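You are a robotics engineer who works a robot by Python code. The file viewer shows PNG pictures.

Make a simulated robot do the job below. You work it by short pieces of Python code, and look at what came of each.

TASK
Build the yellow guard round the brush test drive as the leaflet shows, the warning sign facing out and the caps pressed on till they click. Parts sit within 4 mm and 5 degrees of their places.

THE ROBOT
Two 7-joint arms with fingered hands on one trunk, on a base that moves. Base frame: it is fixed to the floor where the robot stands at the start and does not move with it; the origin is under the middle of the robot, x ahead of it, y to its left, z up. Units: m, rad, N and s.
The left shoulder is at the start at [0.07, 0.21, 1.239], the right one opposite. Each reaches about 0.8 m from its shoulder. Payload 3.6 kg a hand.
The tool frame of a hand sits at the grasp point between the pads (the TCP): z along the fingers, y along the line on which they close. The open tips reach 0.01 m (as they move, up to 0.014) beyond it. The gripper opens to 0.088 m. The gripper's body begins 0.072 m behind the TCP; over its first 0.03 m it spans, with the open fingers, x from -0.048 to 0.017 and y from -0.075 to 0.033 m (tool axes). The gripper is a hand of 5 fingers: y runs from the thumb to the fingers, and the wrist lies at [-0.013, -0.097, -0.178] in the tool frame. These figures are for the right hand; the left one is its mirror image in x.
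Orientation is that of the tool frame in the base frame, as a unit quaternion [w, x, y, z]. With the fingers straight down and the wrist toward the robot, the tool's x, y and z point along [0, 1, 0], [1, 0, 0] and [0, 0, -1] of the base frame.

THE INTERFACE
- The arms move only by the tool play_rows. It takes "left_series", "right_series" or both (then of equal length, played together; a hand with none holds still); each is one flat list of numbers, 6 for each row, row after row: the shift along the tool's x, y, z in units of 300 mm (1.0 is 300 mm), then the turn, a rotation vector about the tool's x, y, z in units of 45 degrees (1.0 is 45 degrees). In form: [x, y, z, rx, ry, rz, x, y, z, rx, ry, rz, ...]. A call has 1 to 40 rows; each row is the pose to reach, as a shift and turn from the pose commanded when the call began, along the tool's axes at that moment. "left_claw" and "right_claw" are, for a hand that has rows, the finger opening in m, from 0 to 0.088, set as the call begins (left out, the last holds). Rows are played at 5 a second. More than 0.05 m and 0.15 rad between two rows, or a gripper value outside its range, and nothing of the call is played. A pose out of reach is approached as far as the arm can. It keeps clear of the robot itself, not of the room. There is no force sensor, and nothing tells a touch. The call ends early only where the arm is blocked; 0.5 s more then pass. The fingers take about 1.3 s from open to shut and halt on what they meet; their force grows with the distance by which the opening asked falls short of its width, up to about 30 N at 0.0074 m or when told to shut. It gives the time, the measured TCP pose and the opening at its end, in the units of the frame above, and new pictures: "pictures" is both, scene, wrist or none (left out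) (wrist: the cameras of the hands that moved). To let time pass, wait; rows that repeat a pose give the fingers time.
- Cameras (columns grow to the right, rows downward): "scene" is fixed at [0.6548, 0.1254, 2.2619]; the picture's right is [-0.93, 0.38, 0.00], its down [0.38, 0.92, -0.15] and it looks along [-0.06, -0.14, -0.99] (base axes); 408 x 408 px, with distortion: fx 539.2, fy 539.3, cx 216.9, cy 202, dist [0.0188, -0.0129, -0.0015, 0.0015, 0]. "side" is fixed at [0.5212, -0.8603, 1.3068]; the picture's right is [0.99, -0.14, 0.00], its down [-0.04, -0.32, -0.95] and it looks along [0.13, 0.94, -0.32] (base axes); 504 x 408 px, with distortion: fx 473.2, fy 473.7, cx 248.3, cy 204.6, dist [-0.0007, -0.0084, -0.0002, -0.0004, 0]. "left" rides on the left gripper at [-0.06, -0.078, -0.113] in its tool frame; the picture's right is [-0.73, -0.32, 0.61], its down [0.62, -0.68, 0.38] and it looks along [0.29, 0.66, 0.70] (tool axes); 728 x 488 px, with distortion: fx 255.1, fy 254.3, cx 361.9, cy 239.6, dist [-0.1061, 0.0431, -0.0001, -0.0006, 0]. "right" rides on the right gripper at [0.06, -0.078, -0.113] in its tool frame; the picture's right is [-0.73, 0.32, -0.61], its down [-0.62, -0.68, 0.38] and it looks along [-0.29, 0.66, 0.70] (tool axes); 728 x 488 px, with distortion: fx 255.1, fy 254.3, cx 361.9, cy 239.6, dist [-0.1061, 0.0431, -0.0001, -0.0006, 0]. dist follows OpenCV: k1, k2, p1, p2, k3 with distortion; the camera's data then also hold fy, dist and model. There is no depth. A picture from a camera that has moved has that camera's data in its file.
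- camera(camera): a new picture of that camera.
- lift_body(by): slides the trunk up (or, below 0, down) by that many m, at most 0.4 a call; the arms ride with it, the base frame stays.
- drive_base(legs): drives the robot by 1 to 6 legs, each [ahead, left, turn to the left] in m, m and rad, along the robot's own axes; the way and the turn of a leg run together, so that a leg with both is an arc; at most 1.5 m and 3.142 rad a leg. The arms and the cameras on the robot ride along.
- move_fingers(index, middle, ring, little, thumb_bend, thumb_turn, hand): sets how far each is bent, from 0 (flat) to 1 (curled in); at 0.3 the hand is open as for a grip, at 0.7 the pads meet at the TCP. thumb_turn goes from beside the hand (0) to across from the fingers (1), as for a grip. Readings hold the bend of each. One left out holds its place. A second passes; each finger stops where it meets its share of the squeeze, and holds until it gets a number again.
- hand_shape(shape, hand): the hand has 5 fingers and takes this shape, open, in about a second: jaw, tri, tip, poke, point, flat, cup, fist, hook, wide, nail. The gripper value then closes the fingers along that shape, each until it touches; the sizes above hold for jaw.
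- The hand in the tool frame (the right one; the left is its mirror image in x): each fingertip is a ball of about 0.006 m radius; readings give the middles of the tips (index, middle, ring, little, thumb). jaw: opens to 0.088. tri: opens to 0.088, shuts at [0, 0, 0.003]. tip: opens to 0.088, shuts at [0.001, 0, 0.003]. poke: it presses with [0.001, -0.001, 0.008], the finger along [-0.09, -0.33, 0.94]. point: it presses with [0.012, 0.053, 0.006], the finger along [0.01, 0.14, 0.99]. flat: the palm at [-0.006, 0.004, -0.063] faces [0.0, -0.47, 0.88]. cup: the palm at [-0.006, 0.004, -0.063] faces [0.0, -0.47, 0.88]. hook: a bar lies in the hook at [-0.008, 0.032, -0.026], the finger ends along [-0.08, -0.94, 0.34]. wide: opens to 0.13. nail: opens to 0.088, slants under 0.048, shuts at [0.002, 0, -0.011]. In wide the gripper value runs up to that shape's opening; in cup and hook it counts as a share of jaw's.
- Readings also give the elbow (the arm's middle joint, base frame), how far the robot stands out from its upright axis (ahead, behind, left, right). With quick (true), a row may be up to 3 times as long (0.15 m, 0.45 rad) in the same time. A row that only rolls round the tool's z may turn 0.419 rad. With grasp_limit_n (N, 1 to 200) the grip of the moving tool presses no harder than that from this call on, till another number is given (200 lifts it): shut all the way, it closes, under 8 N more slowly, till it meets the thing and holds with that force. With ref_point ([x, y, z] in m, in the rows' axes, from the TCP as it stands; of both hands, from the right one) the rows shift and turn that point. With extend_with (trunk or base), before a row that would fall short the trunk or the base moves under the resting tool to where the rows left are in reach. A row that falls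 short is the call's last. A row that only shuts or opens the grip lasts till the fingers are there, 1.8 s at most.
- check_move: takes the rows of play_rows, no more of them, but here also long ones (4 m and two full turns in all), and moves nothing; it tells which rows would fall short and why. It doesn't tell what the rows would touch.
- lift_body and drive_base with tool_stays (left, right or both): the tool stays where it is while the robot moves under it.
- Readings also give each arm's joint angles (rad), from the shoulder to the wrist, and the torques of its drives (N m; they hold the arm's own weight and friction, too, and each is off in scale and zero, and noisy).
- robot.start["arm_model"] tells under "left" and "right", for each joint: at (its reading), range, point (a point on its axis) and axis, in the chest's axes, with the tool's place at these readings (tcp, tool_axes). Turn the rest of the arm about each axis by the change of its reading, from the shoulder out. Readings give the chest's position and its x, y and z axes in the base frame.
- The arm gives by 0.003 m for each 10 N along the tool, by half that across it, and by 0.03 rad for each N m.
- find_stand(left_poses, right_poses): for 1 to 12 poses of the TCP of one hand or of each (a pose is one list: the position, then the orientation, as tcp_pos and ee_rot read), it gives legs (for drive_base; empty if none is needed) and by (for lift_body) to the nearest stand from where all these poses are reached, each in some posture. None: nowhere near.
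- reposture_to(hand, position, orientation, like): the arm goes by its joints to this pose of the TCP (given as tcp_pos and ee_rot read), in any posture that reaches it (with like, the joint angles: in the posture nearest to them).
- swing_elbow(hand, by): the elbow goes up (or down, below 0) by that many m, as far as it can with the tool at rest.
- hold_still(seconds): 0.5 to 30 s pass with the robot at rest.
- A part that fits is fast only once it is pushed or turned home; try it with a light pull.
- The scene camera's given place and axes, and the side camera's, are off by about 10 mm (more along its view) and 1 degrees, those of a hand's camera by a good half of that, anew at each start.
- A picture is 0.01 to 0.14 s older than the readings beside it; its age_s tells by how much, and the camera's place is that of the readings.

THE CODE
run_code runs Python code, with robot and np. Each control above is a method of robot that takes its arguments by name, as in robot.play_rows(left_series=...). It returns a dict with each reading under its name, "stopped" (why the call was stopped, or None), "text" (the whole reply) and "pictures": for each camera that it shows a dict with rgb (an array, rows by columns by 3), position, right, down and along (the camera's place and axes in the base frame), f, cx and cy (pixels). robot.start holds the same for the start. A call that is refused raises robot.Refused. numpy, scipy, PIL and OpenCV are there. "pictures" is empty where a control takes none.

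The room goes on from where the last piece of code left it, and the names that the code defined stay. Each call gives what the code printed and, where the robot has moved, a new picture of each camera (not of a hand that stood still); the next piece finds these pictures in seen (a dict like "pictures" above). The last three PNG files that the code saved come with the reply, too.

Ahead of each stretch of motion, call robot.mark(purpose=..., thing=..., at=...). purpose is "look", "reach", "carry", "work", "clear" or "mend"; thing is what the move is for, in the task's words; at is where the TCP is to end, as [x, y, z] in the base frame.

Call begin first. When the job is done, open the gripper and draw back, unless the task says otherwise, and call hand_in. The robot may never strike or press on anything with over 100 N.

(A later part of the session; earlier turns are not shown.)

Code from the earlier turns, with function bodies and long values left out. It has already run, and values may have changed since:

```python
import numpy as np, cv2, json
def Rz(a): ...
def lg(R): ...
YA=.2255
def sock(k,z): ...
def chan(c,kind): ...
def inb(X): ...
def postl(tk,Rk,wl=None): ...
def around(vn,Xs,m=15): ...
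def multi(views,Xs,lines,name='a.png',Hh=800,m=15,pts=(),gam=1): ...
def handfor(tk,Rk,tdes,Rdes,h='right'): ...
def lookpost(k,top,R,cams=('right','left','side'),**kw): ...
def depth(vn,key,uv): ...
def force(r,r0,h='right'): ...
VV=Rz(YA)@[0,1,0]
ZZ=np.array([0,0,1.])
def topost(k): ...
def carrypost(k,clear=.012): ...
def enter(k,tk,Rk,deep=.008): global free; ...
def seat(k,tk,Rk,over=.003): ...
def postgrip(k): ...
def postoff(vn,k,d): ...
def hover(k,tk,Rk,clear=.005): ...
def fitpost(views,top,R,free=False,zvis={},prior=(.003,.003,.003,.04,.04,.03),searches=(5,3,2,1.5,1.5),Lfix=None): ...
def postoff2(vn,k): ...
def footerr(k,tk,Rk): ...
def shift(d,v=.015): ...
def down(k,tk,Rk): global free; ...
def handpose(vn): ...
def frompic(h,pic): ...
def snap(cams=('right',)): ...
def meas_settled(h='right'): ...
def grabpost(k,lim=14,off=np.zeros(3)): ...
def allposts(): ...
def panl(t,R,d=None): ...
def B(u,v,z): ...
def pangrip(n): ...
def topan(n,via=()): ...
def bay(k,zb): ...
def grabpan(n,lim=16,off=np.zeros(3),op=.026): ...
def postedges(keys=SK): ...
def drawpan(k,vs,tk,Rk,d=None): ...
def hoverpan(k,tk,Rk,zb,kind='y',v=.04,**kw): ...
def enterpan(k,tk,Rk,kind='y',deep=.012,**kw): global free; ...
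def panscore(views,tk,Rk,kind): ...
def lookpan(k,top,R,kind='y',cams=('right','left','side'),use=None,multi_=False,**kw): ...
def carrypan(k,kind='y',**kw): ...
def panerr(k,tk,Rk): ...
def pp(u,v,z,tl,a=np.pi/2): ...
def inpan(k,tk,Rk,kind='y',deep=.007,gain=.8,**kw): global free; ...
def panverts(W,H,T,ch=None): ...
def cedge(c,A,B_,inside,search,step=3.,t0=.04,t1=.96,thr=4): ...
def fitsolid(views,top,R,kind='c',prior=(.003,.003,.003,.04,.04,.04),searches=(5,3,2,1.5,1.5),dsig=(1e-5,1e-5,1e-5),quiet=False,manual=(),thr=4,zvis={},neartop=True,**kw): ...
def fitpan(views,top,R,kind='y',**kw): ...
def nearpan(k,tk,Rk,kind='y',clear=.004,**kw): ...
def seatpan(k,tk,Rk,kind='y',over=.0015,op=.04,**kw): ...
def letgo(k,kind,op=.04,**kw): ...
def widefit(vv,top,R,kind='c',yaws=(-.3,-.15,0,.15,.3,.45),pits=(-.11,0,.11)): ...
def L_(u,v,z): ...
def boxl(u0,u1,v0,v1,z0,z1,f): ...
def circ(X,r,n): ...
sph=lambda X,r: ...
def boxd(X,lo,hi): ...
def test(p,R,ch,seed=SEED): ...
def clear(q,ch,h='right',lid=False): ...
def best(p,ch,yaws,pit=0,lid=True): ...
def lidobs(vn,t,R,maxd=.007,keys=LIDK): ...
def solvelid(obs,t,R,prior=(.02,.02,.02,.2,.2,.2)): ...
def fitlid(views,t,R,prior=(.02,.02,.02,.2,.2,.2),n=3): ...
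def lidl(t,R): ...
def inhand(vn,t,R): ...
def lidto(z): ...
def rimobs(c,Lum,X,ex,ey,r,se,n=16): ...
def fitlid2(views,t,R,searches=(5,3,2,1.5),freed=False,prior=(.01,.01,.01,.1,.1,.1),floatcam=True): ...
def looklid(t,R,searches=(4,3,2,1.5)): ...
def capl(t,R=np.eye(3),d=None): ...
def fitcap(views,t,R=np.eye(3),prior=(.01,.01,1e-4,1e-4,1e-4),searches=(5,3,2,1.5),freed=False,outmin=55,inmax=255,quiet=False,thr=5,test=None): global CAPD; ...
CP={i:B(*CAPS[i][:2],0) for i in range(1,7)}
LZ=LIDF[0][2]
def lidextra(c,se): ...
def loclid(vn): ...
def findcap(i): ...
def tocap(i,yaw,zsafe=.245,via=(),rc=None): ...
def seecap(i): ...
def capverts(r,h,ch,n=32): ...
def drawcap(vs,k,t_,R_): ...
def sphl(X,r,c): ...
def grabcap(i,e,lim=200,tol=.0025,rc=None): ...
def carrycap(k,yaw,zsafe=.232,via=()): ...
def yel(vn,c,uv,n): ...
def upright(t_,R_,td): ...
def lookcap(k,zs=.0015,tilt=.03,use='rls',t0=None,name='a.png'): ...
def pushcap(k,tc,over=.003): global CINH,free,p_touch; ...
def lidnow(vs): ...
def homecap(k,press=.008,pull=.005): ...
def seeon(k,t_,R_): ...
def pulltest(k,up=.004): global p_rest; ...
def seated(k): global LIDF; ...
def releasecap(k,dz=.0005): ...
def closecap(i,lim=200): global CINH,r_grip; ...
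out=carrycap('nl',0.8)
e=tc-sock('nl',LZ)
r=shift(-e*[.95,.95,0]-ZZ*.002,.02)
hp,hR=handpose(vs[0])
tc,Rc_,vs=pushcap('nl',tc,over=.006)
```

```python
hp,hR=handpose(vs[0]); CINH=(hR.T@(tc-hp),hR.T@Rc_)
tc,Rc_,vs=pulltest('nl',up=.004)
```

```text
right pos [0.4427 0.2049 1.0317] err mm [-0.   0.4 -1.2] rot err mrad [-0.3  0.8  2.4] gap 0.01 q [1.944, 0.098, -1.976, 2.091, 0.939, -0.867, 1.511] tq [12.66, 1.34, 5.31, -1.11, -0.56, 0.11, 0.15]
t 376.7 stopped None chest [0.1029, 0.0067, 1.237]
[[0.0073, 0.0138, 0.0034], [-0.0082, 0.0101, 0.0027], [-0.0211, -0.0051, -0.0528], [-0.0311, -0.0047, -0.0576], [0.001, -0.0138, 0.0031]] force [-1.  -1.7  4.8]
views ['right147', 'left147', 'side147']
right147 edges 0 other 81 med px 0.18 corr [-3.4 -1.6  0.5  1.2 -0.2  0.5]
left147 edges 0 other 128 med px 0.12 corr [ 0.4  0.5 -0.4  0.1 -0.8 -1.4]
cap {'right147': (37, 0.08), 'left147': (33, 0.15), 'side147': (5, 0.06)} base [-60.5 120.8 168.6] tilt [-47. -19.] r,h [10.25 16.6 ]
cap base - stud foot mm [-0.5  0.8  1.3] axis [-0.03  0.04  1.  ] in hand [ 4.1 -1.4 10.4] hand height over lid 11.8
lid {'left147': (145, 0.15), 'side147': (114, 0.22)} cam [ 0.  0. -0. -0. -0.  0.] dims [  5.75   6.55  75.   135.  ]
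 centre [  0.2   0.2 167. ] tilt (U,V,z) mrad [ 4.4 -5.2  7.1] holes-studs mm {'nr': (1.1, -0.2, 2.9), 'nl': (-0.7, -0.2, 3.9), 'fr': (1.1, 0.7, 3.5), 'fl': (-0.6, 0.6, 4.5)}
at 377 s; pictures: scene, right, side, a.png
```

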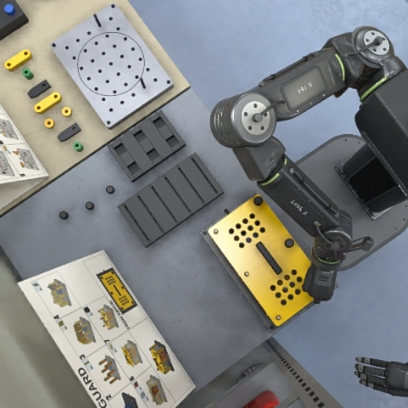

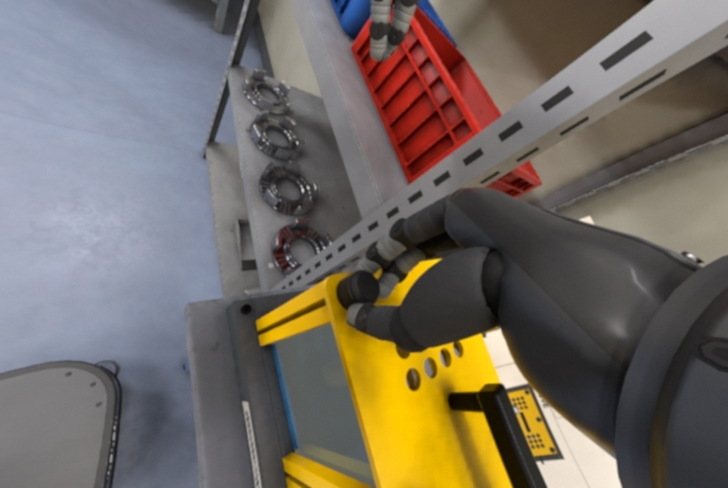

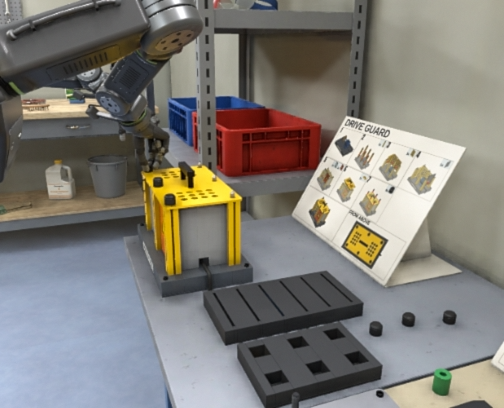

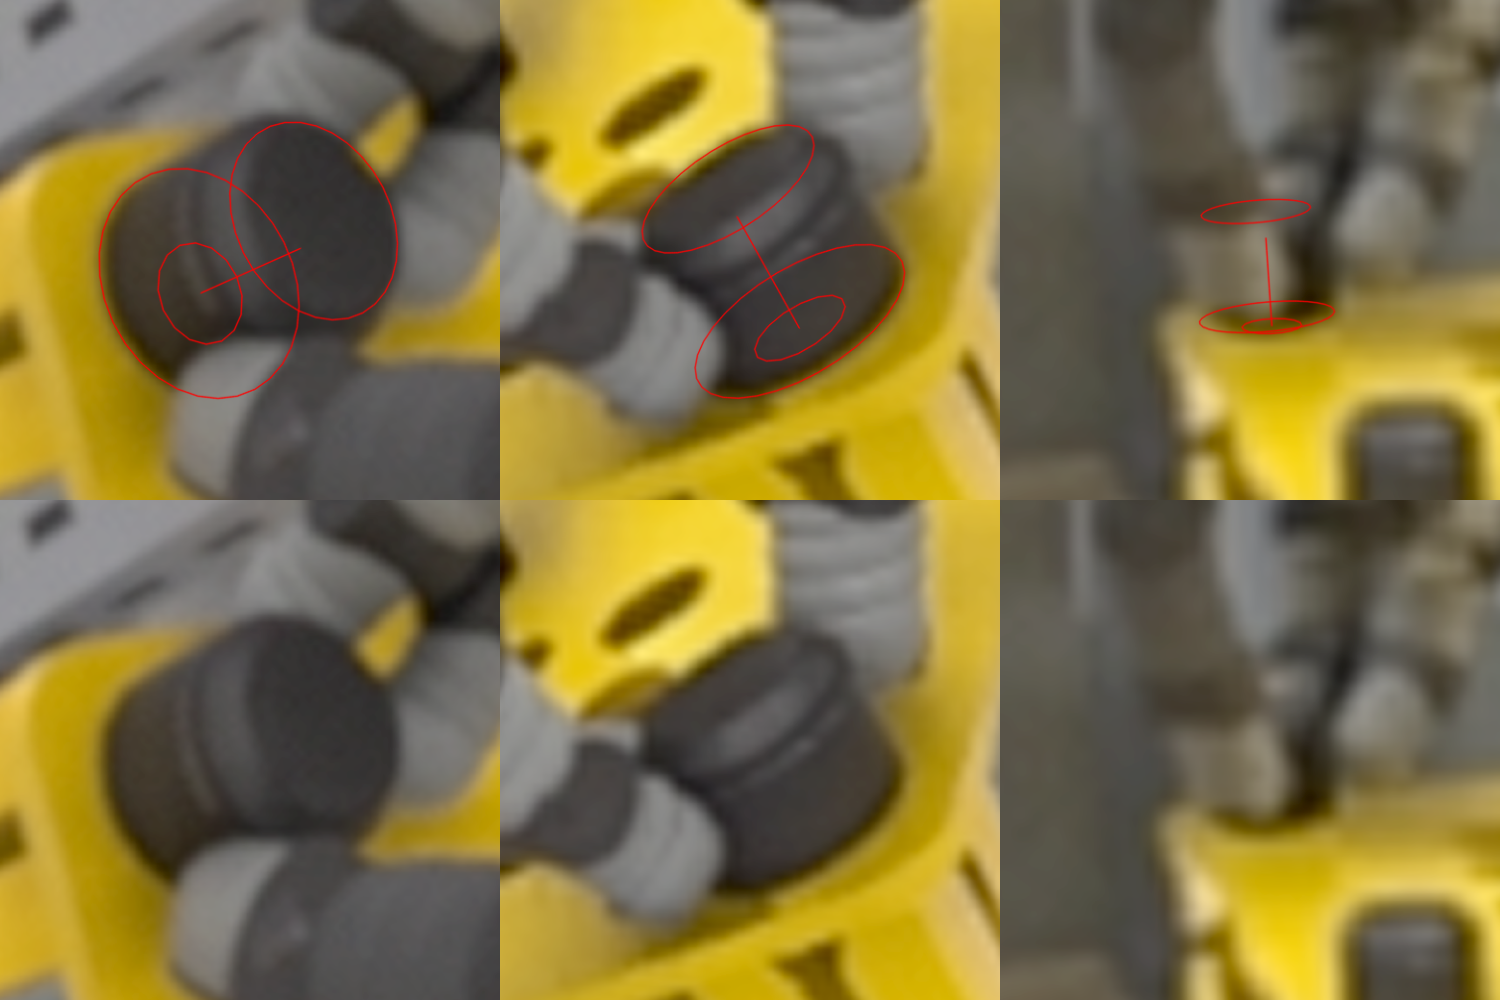

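```python
for k in ('nr','nm','nl'):
    for use in (['left147','side147'],['left147'],['left147','right147','side147']):
        try:
            t_,R_=fitcap(use,sock(k,LZ),prior=(.0005,.0005,.003,.02,.02),searches=(3,2,1.5),outmin=75,test=yel if k!='nr' else None)
            print(k,use,np.round(Rz(-YA)@(t_-sock(k,LZ))*1e3,1))
        except Exception as ex: print(k,use,ex)
```

```text
cap {'side147': (28, 0.15)} base [ -59.6 -120.1  168.3] tilt [8. 3.] r,h [10.25 16.6 ]
nr ['left147', 'side147'] [ 0.4 -0.1  1. ]
cap not found
nr ['left147'] unsupported operand type(s) for -: 'NoneType' and 'float'
cap {'side147': (28, 0.15)} base [ -59.6 -120.1  168.3] tilt [8. 3.] r,h [10.25 16.6 ]
nr ['left147', 'right147', 'side147'] [ 0.4 -0.1  1. ]
cap {'left147': (25, 0.06), 'side147': (24, 0.25)} base [-59.8   0.3 167.8] tilt [-12.   1.] r,h [10.25 16.6 ]
nm ['left147', 'side147'] [0.2 0.3 0.5]
cap {'left147': (25, 0.04)} base [-59.7   0.1 167.6] tilt [-5.  3.] r,h [10.25 16.6 ]
nm ['left147'] [0.3 0.1 0.3]
cap {'left147': (25, 0.06), 'side147': (24, 0.25)} base [-59.8   0.3 167.8] tilt [-12.   1.] r,h [10.25 16.6 ]
nm ['left147', 'right147', 'side147'] [0.2 0.3 0.5]
cap {'left147': (34, 0.21), 'side147': (7, 0.23)} base [-60.  120.3 168.4] tilt [-25. -12.] r,h [10.25 16.6 ]
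nl ['left147', 'side147'] [-0.   0.3  1.1]
cap {'left147': (34, 0.21)} base [-60.  120.2 168.3] tilt [-25. -10.] r,h [10.25 16.6 ]
nl ['left147'] [0.  0.2 1. ]
cap {'left147': (34, 0.27), 'right147': (37, 0.1), 'side147': (5, 0.07)} base [-60.5 120.9 168.6] tilt [-21. -14.] r,h [10.25 16.6 ]
nl ['left147', 'right147', 'side147'] [-0.5  0.9  1.3]
at 377 s; pictures: none, as the robot has not moved
```

```python
vs=releasecap('nl')
```

```text
right pos [0.4438 0.2045 1.0316] err mm [1.1 0.  2.2] rot err mrad [-0.8 -1.1  0.5] gap 0.0101 q [1.941, 0.099, -1.977, 2.091, 0.934, -0.869, 1.513] tq [11.09, 1.07, 4.46, -0.78, -0.31, 0.09, 0.09]
t 377.7 stopped None chest [0.1027, 0.0065, 1.2371]
force [-1.1 -1.4  1.3]
right pos [0.4437 0.2044 1.0316] err mm [ 1.  -0.1  2.2] rot err mrad [-0.8 -1.1  0.5] gap 0.0355 q [1.941, 0.099, -1.977, 2.091, 0.934, -0.867, 1.513] tq [11.27, 0.82, 4.37, -0.79, -0.36, 0.08, 0.11]
t 379.3 stopped None chest [0.1026, 0.0065, 1.2371]
views ['right148', 'left148', 'side148', 'scene148']
left148 edges 0 other 45 med px 0.19 corr [-0.3  0.3  0.1  0.5  0.2  0.7]
lid {'left148': (127, 0.15), 'side148': (112, 0.26), 'scene148': (461, 0.16)} cam [ 0. -0. -0.  0.  0.  0.] dims [  5.75   6.55  75.   135.  ]
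 centre [  0.4  -0.1 166.8] tilt (U,V,z) mrad [ 2.3 -4.7  6.4] holes-studs mm {'nr': (1.2, -0.4, 3.0), 'nl': (-0.4, -0.5, 3.5), 'fr': (1.2, 0.3, 3.5), 'fl': (-0.3, 0.3, 4.1)}
right148 edges 0 other 79 med px 0.20 corr [-2.  -1.   1.5 -0.4  0.7  1.1]
cap {'right148': (75, 0.17), 'left148': (56, 0.14), 'side148': (6, 0.12)} base [-60.  120.4 168.3] tilt [-17. -18.] r,h [10.25 16.6 ]
cap base - stud foot mm [-0.   0.4  1. ]
at 379 s; pictures: scene, right, side, a.png
```

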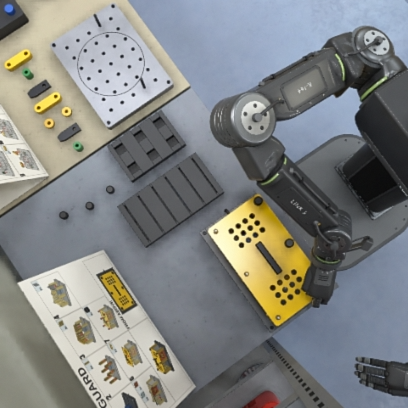

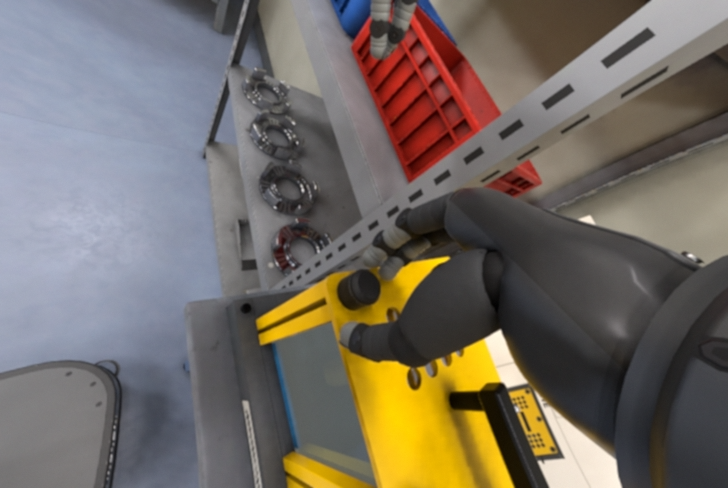

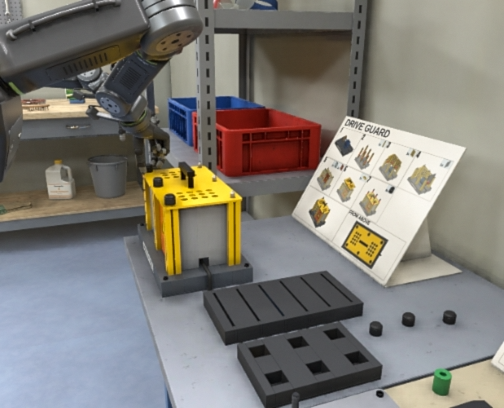

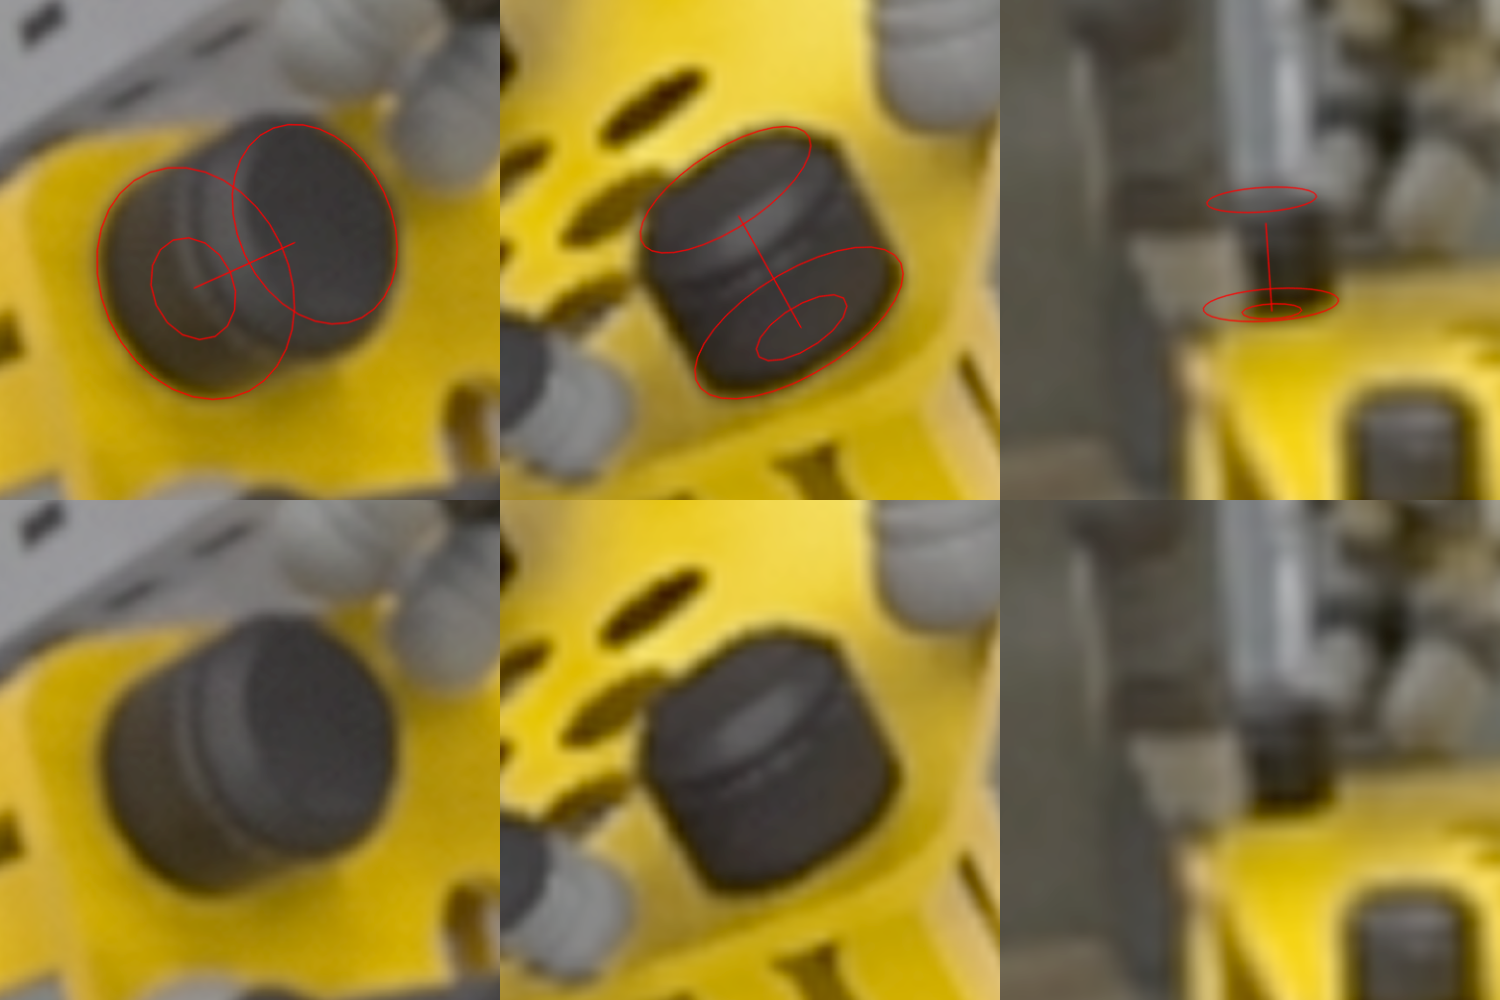

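```python
CP[4]=findcap(4); print(inb(CP[4]))
e=tocap(4,0.1,zsafe=.25)
```

```text
views ['scene149', 'side149']
cap {'scene149': (19, 0.12), 'side149': (33, 0.13)} base [ 215.1 -387.    -0. ] tilt [ 0. -0.] r,h [10.25 16.6 ]
[ 215.1 -387.    -0. ]
26 rows every row is in reach
right fingertips at the last pose, as now bent (base frame): [[0.839, -0.212, 0.863], [0.843, -0.225, 0.863], [0.817, -0.249, 0.912], [0.819, -0.258, 0.917], [0.794, -0.234, 0.861]]
right pos [ 0.8188 -0.2267  0.9003] err mm [ 0.6 -0.7  1.2] rot err mrad [ 2.   0.2 -0. ] gap 0.0355 q [1.525, 0.81, -2.117, 1.072, 1.73, -0.368, 0.161] tq [13.8, -0.35, 4.09, -1.35, 0.01, 0.41, 0.14]
t 385.2 stopped None chest [0.1046, 0.0066, 1.2373]
views ['right150', 'side150']
cap {'right150': (74, 0.1)} base [ 215.  -389.3   -0. ] tilt [-0. -0.] r,h [10.25 16.6 ]
to grip pose mm (U,V,z) [ -1.   -1.7 -35.6] elbow [-149.  -424.8  360.6] (179, 13)
at 385 s; pictures: scene, right, side, a.png
```

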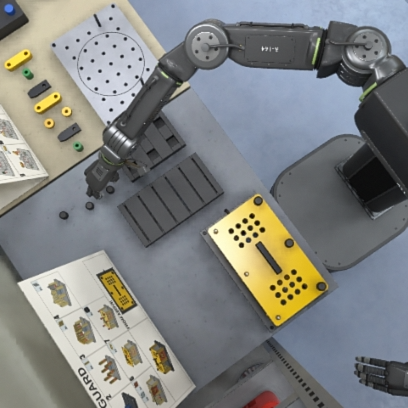

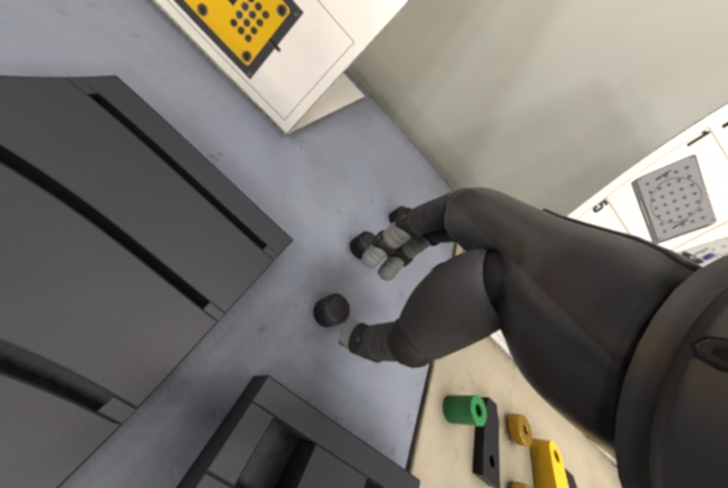

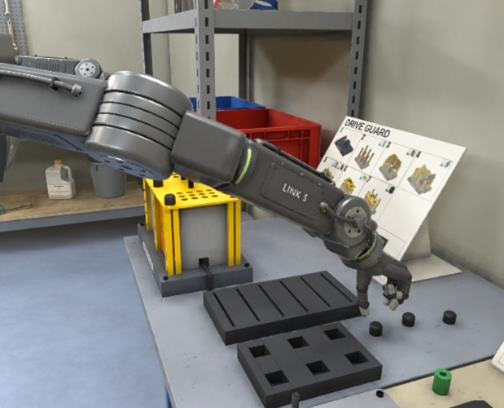

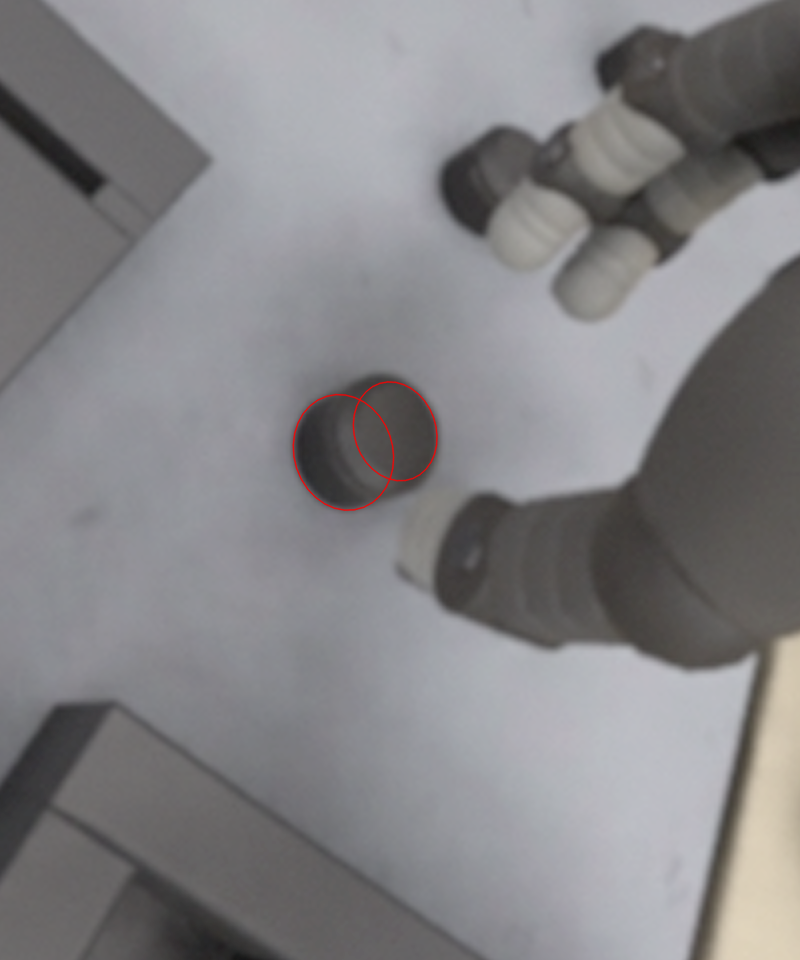

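```python
e2=grabcap(4,e+VV*.001,tol=.003)
```

```text
right pos [ 0.8165 -0.2271  0.8668] err mm [-1.  -0.2  2.7] rot err mrad [ 2.   0.2 -0. ] gap 0.0355 q [1.421, 0.777, -2.068, 0.993, 1.761, -0.325, 0.098] tq [13.49, 0.29, 3.84, -1.29, 0.1, 0.53, 0.1]
t 387.0 stopped None chest [0.1046, 0.0066, 1.2373]
views ['right151', 'side151']
cap {'right151': (81, 0.18)} base [ 215.9 -388.8    0. ] tilt [ 0. -0.] r,h [10.25 16.6 ]
to grip pose mm (U,V,z) [ 2.1 -1.9 -2.2] elbow [-144.8 -421.2  339.1] (182, 13)
right pos [ 0.8165 -0.2272  0.8666] err mm [-1.  -0.3  2.5] rot err mrad [ 2.   0.2 -0. ] gap 0.0146 q [1.421, 0.777, -2.068, 0.993, 1.759, -0.325, 0.098] tq [13.83, 0.62, 3.73, -1.06, 0.08, 0.46, 0.13]
t 388.4 stopped None chest [0.1046, 0.0066, 1.2373]
[[0.0068, 0.0132, 0.0035], [-0.0079, 0.0128, 0.0033], [-0.0215, -0.0061, -0.052], [-0.0299, -0.0064, -0.0567], [0.001, -0.0109, 0.0003]]
views ['right152', 'side152']
cap {'right152': (51, 0.2)} base [ 215.8 -389.5    2.6] tilt [ 0. -0.] r,h [10.25 16.6 ]
cap base in hand [-2.6  1.2 12.1]
at 388 s; pictures: scene, right, side, a.png, c.png
```

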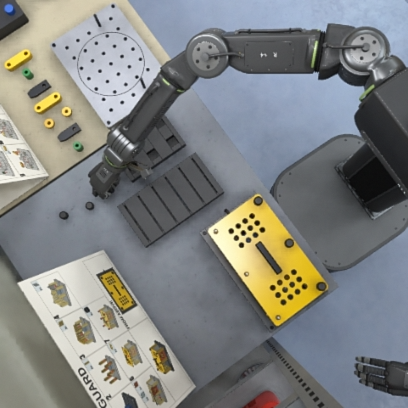

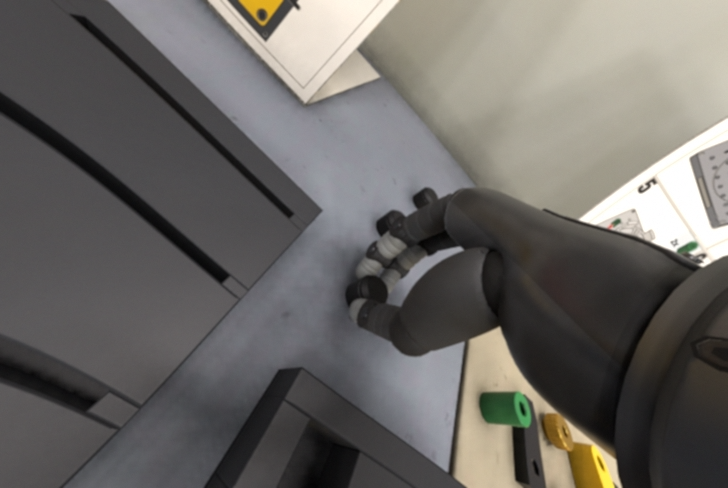

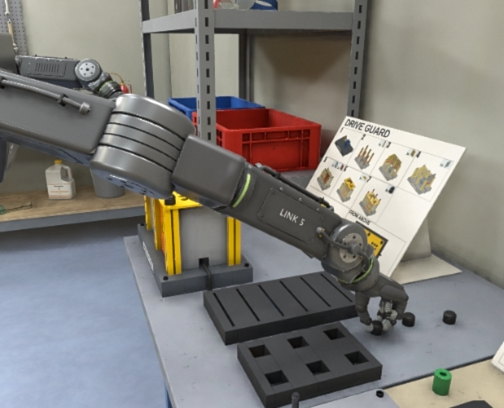

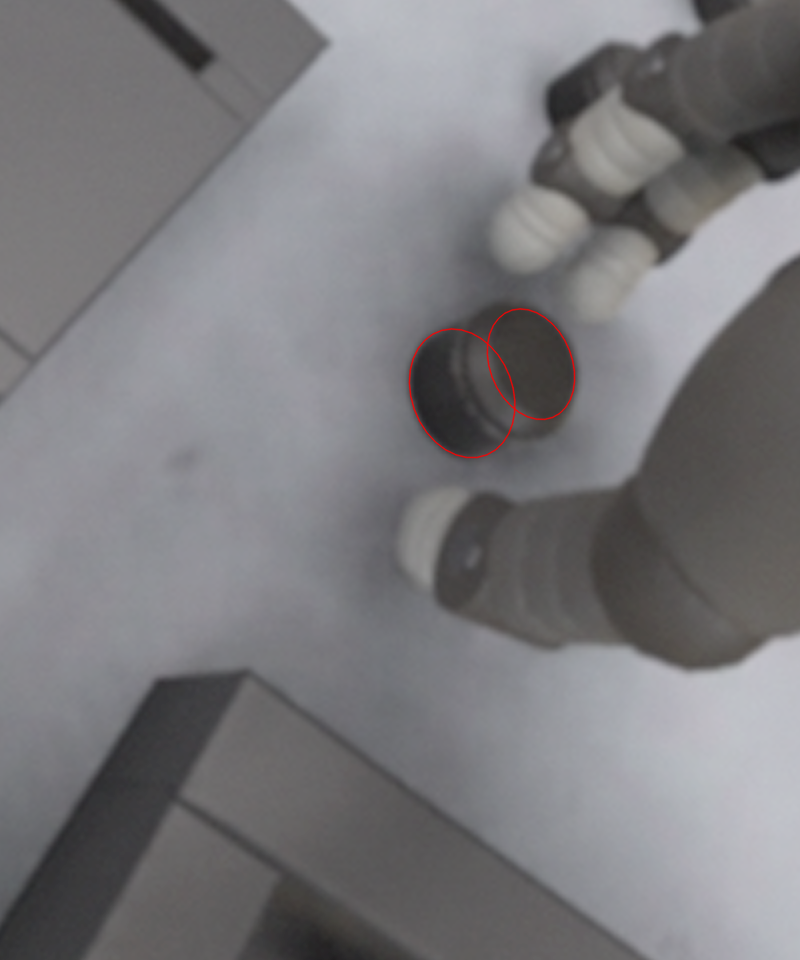

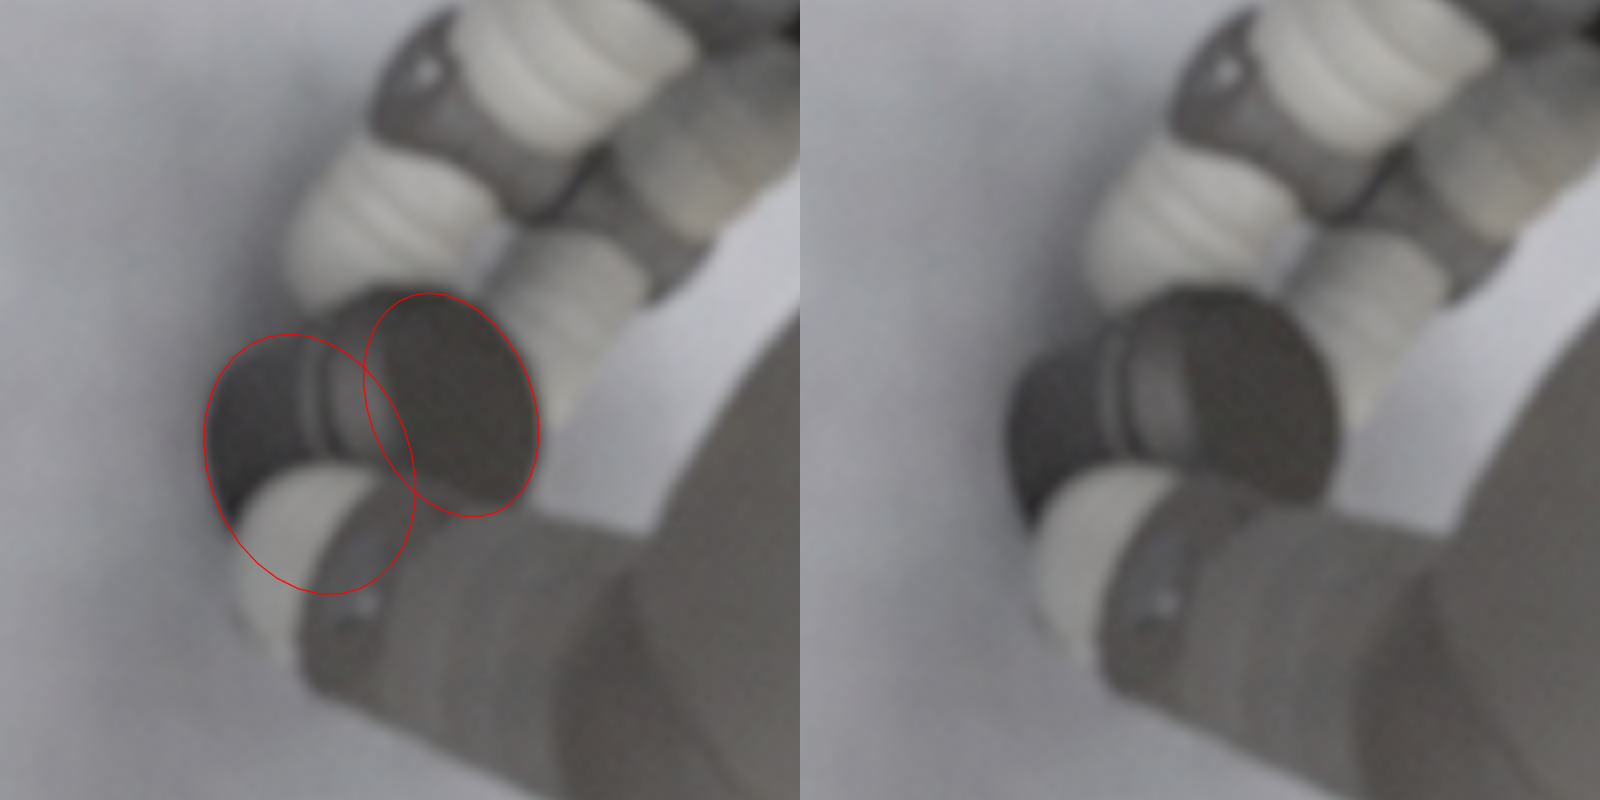

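```python
CINH=(np.array([0,-.001,.0121]),CINH[1])
out=carrycap('fl',0.7,zsafe=.238)
if out: tc,Rc_,vs=out
```

```text
29 rows every row is in reach
right fingertips at the last pose, as now bent (base frame): [[0.556, 0.248, 1.018], [0.568, 0.239, 1.018], [0.566, 0.214, 1.072], [0.573, 0.209, 1.077], [0.546, 0.225, 1.019]]
right pos [0.5541 0.2332 1.0483] err mm [-0.  -0.8 -0.3] rot err mrad [ 0.9 -3.8  2.4] gap 0.0141 q [1.927, 0.08, -2.002, 1.703, 1.197, -0.731, 1.173] tq [12.59, 0.75, 4.64, -1.64, -0.24, 0.2, 0.11]
t 394.3 stopped None chest [0.1045, 0.0062, 1.2383]
[[0.0064, 0.0108, 0.0022], [-0.0079, 0.0128, 0.0033], [-0.0209, -0.0038, -0.0555], [-0.0306, -0.0046, -0.0591], [-0.0001, -0.0121, 0.0022]]
views ['right153', 'left153', 'side153']
right153 edges 0 other 212 med px 0.25 corr [-3.4 -0.1 -0.2  1.1  0.4  0.4]
left153 edges 0 other 231 med px 0.12 corr [ 0.9  0.4 -0.6 -0.2 -0.5  2. ]
cap {'right153': (8, 0.06), 'left153': (11, 0.09)} base [ 60.7 120.3 186.1] tilt [ 5. -3.] r,h [10.25 16.6 ]
cap base - stud foot mm [ 0.7  0.3 18.8] axis [-0.   -0.01  1.  ] in hand [-3.8 -0.7 10.4] hand height over lid 29.2
at 394 s; pictures: scene, right, side, a.png
```

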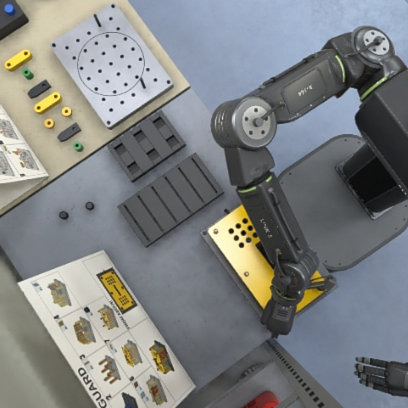

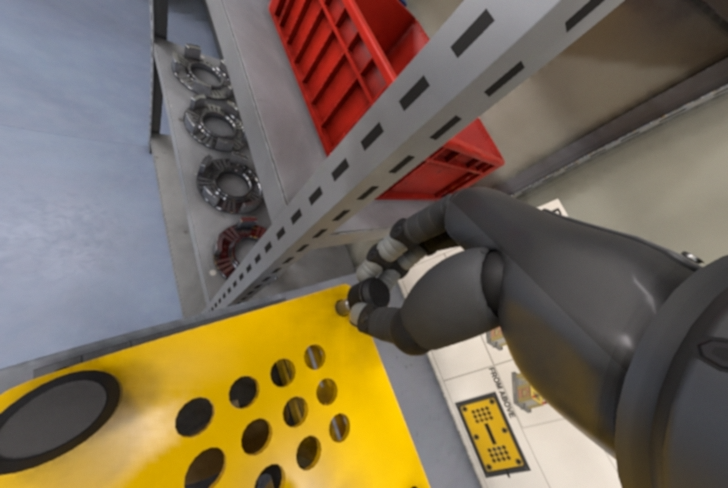

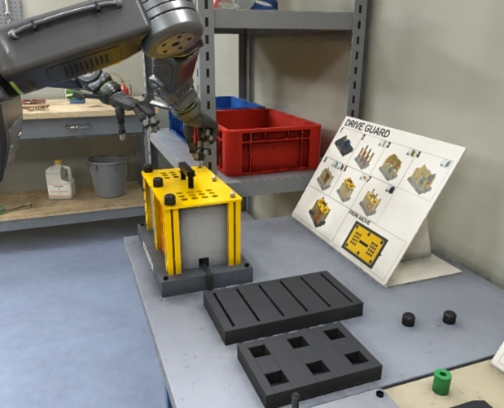

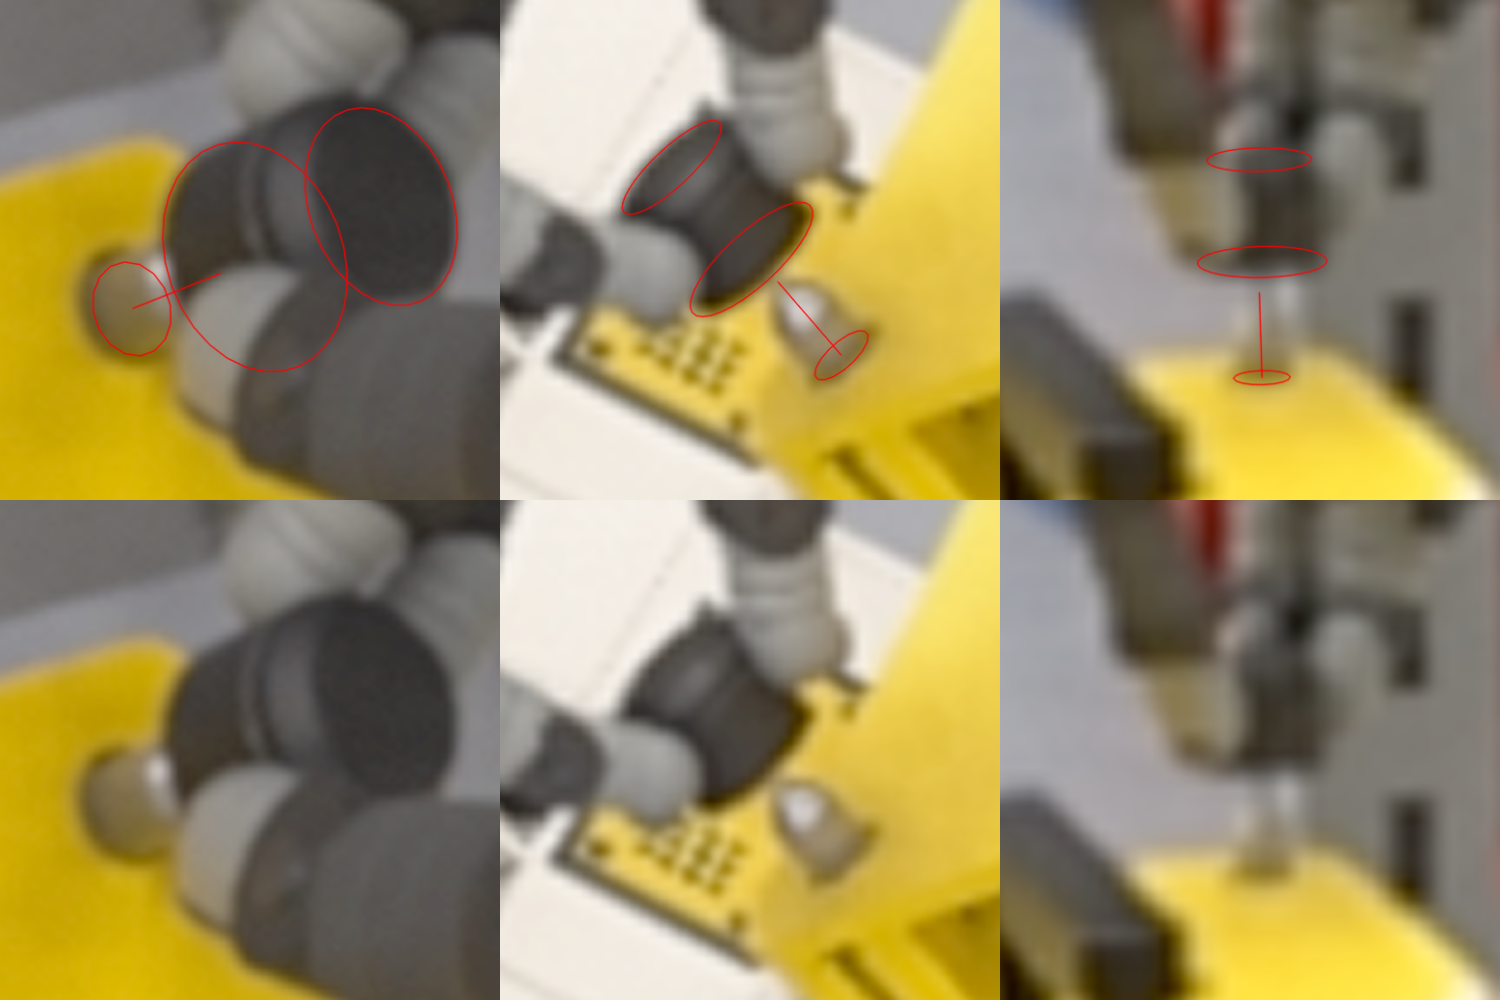

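```python
t2,R2=fitcap(vs,tc,Rc_,prior=(.002,.002,.002,.08,.08),searches=(3,2,1.5),outmin=75)
e=t2-sock('fl',LZ); print(np.round(Rz(-YA)@e*1e3,1),np.round(Rz(-YA)@R2[:,2],2))
if np.linalg.norm((t2-tc)[:2])<.0012 and R2[2,2]>.99:
    tc=(tc+t2)/2
    hp,hR=handpose(vs[0]); CINH=(hR.T@(tc-hp),hR.T@R2)
    tc,Rc_,vs=pushcap('fl',tc,over=.007)
```

```text
cap {'right153': (50, 0.12), 'left153': (33, 0.23), 'side153': (13, 0.18)} base [ 60.8 120.4 186.4] tilt [-20. -11.] r,h [10.25 16.6 ]
[ 0.8  0.4 19.1] [-0.02  0.02  1.  ]
right pos [0.5529 0.2331 1.0305] err mm [-0.7 -0.4  7.9] rot err mrad [ 3.4 -8.9 -0.2] gap 0.0144 q [1.878, 0.073, -2.018, 1.698, 1.122, -0.726, 1.215] tq [8.01, -0.65, 1.62, 0.12, 0.58, -0.15, 0.02]
t 396.7 stopped None chest [0.102, 0.0059, 1.2386]
[[0.0078, 0.0101, 0.002], [-0.0084, 0.0126, 0.0019], [-0.0209, -0.0038, -0.0555], [-0.0306, -0.0046, -0.0591], [-0.0001, -0.0121, 0.0022]] force [-1.6 -0.2 -9.3]
views ['right154', 'left154', 'side154']
right154 edges 0 other 197 med px 0.31 corr [-2.3 -1.7  0.8  2.5  0.4  0.7]
left154 edges 0 other 225 med px 0.11 corr [ 0.1  1.   0.1 -0.2 -1.2  1.5]
cap {'right154': (18, 0.07), 'left154': (21, 0.1), 'side154': (4, 0.19)} base [ 59.8 120.6 168.4] tilt [-27. -19.] r,h [10.25 16.6 ]
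cap base - stud foot mm [-0.2  0.6  1.1] axis [-0.03  0.02  1.  ] in hand [-3.7 -0.3  8.4] hand height over lid 9.5
at 397 s; pictures: scene, right, side, a.png
```

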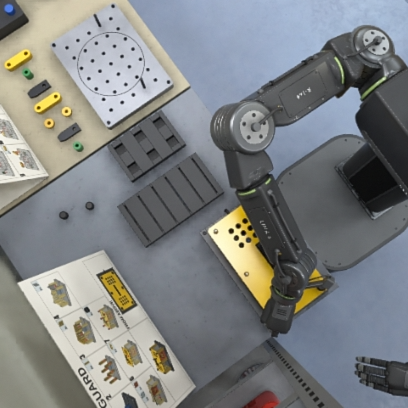

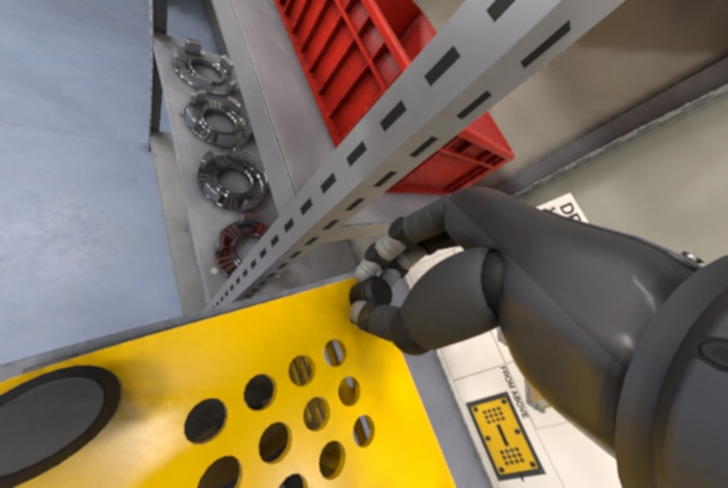

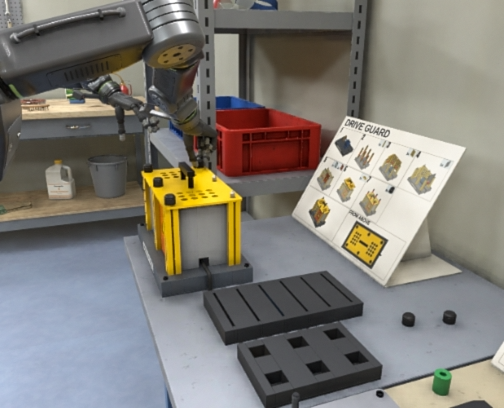

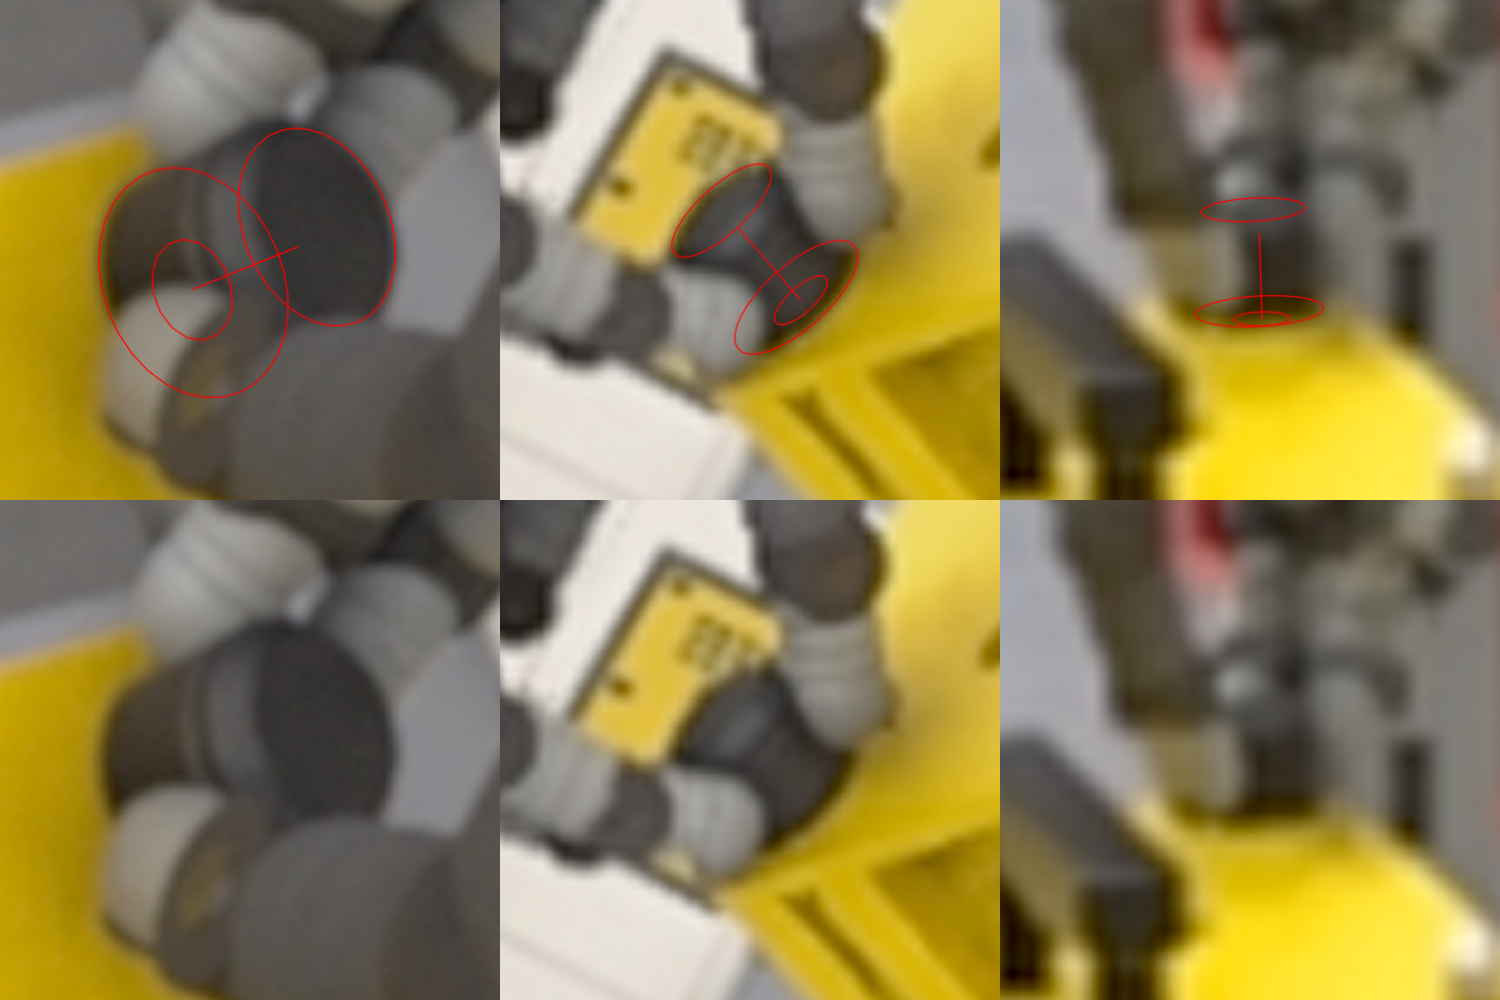

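```python
hp,hR=handpose(vs[0]); CINH=(hR.T@(tc-hp),hR.T@Rc_)
tc,Rc_,vs=pulltest('fl',up=.005)
```

```text
right pos [0.5525 0.2335 1.0355] err mm [-1.1 -0.   0. ] rot err mrad [-0.3 -1.3 -0.1] gap 0.0132 q [1.892, 0.08, -2.007, 1.705, 1.148, -0.737, 1.199] tq [15.23, 0.98, 6.38, -2.42, -0.71, 0.53, 0.13]
t 398.4 stopped None chest [0.1031, 0.0078, 1.2386]
[[0.0069, 0.0106, 0.003], [-0.007, 0.0126, 0.0027], [-0.0209, -0.0038, -0.0555], [-0.0306, -0.0046, -0.0591], [-0.0001, -0.0121, 0.0022]] force [0.7 0.8 5. ]
views ['right155', 'left155', 'side155']
right155 edges 0 other 172 med px 0.26 corr [-2.8  0.1  2.1  0.  -5.   1.6]
left155 edges 0 other 243 med px 0.22 corr [-0.4 -0.6  1.8 -5.8  9.  -4.7]
cap {'right155': (20, 0.13), 'left155': (24, 0.2), 'side155': (6, 1.02)} base [ 60.6 120.7 169.3] tilt [-28.  -2.] r,h [10.25 16.6 ]
cap base - stud foot mm [0.6 0.7 2. ] axis [-0.01  0.03  1.  ] in hand [-3.7 -0.3 11.5] hand height over lid 13.5
lid {'left155': (254, 0.11), 'side155': (117, 0.2)} cam [ 0. -0.  0.  0.  0. -0.] dims [  5.75   6.55  75.   135.  ]
 centre [ -0.   -0.1 169.3] tilt (U,V,z) mrad [  1.9 -32.5   4.3] holes-studs mm {'nr': (0.6, -0.4, 3.8), 'nl': (-0.5, -0.4, 4.3), 'fr': (0.5, 0.2, 7.7), 'fl': (-0.6, 0.1, 8.2)}
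at 398 s; pictures: scene, right, side, a.png
```

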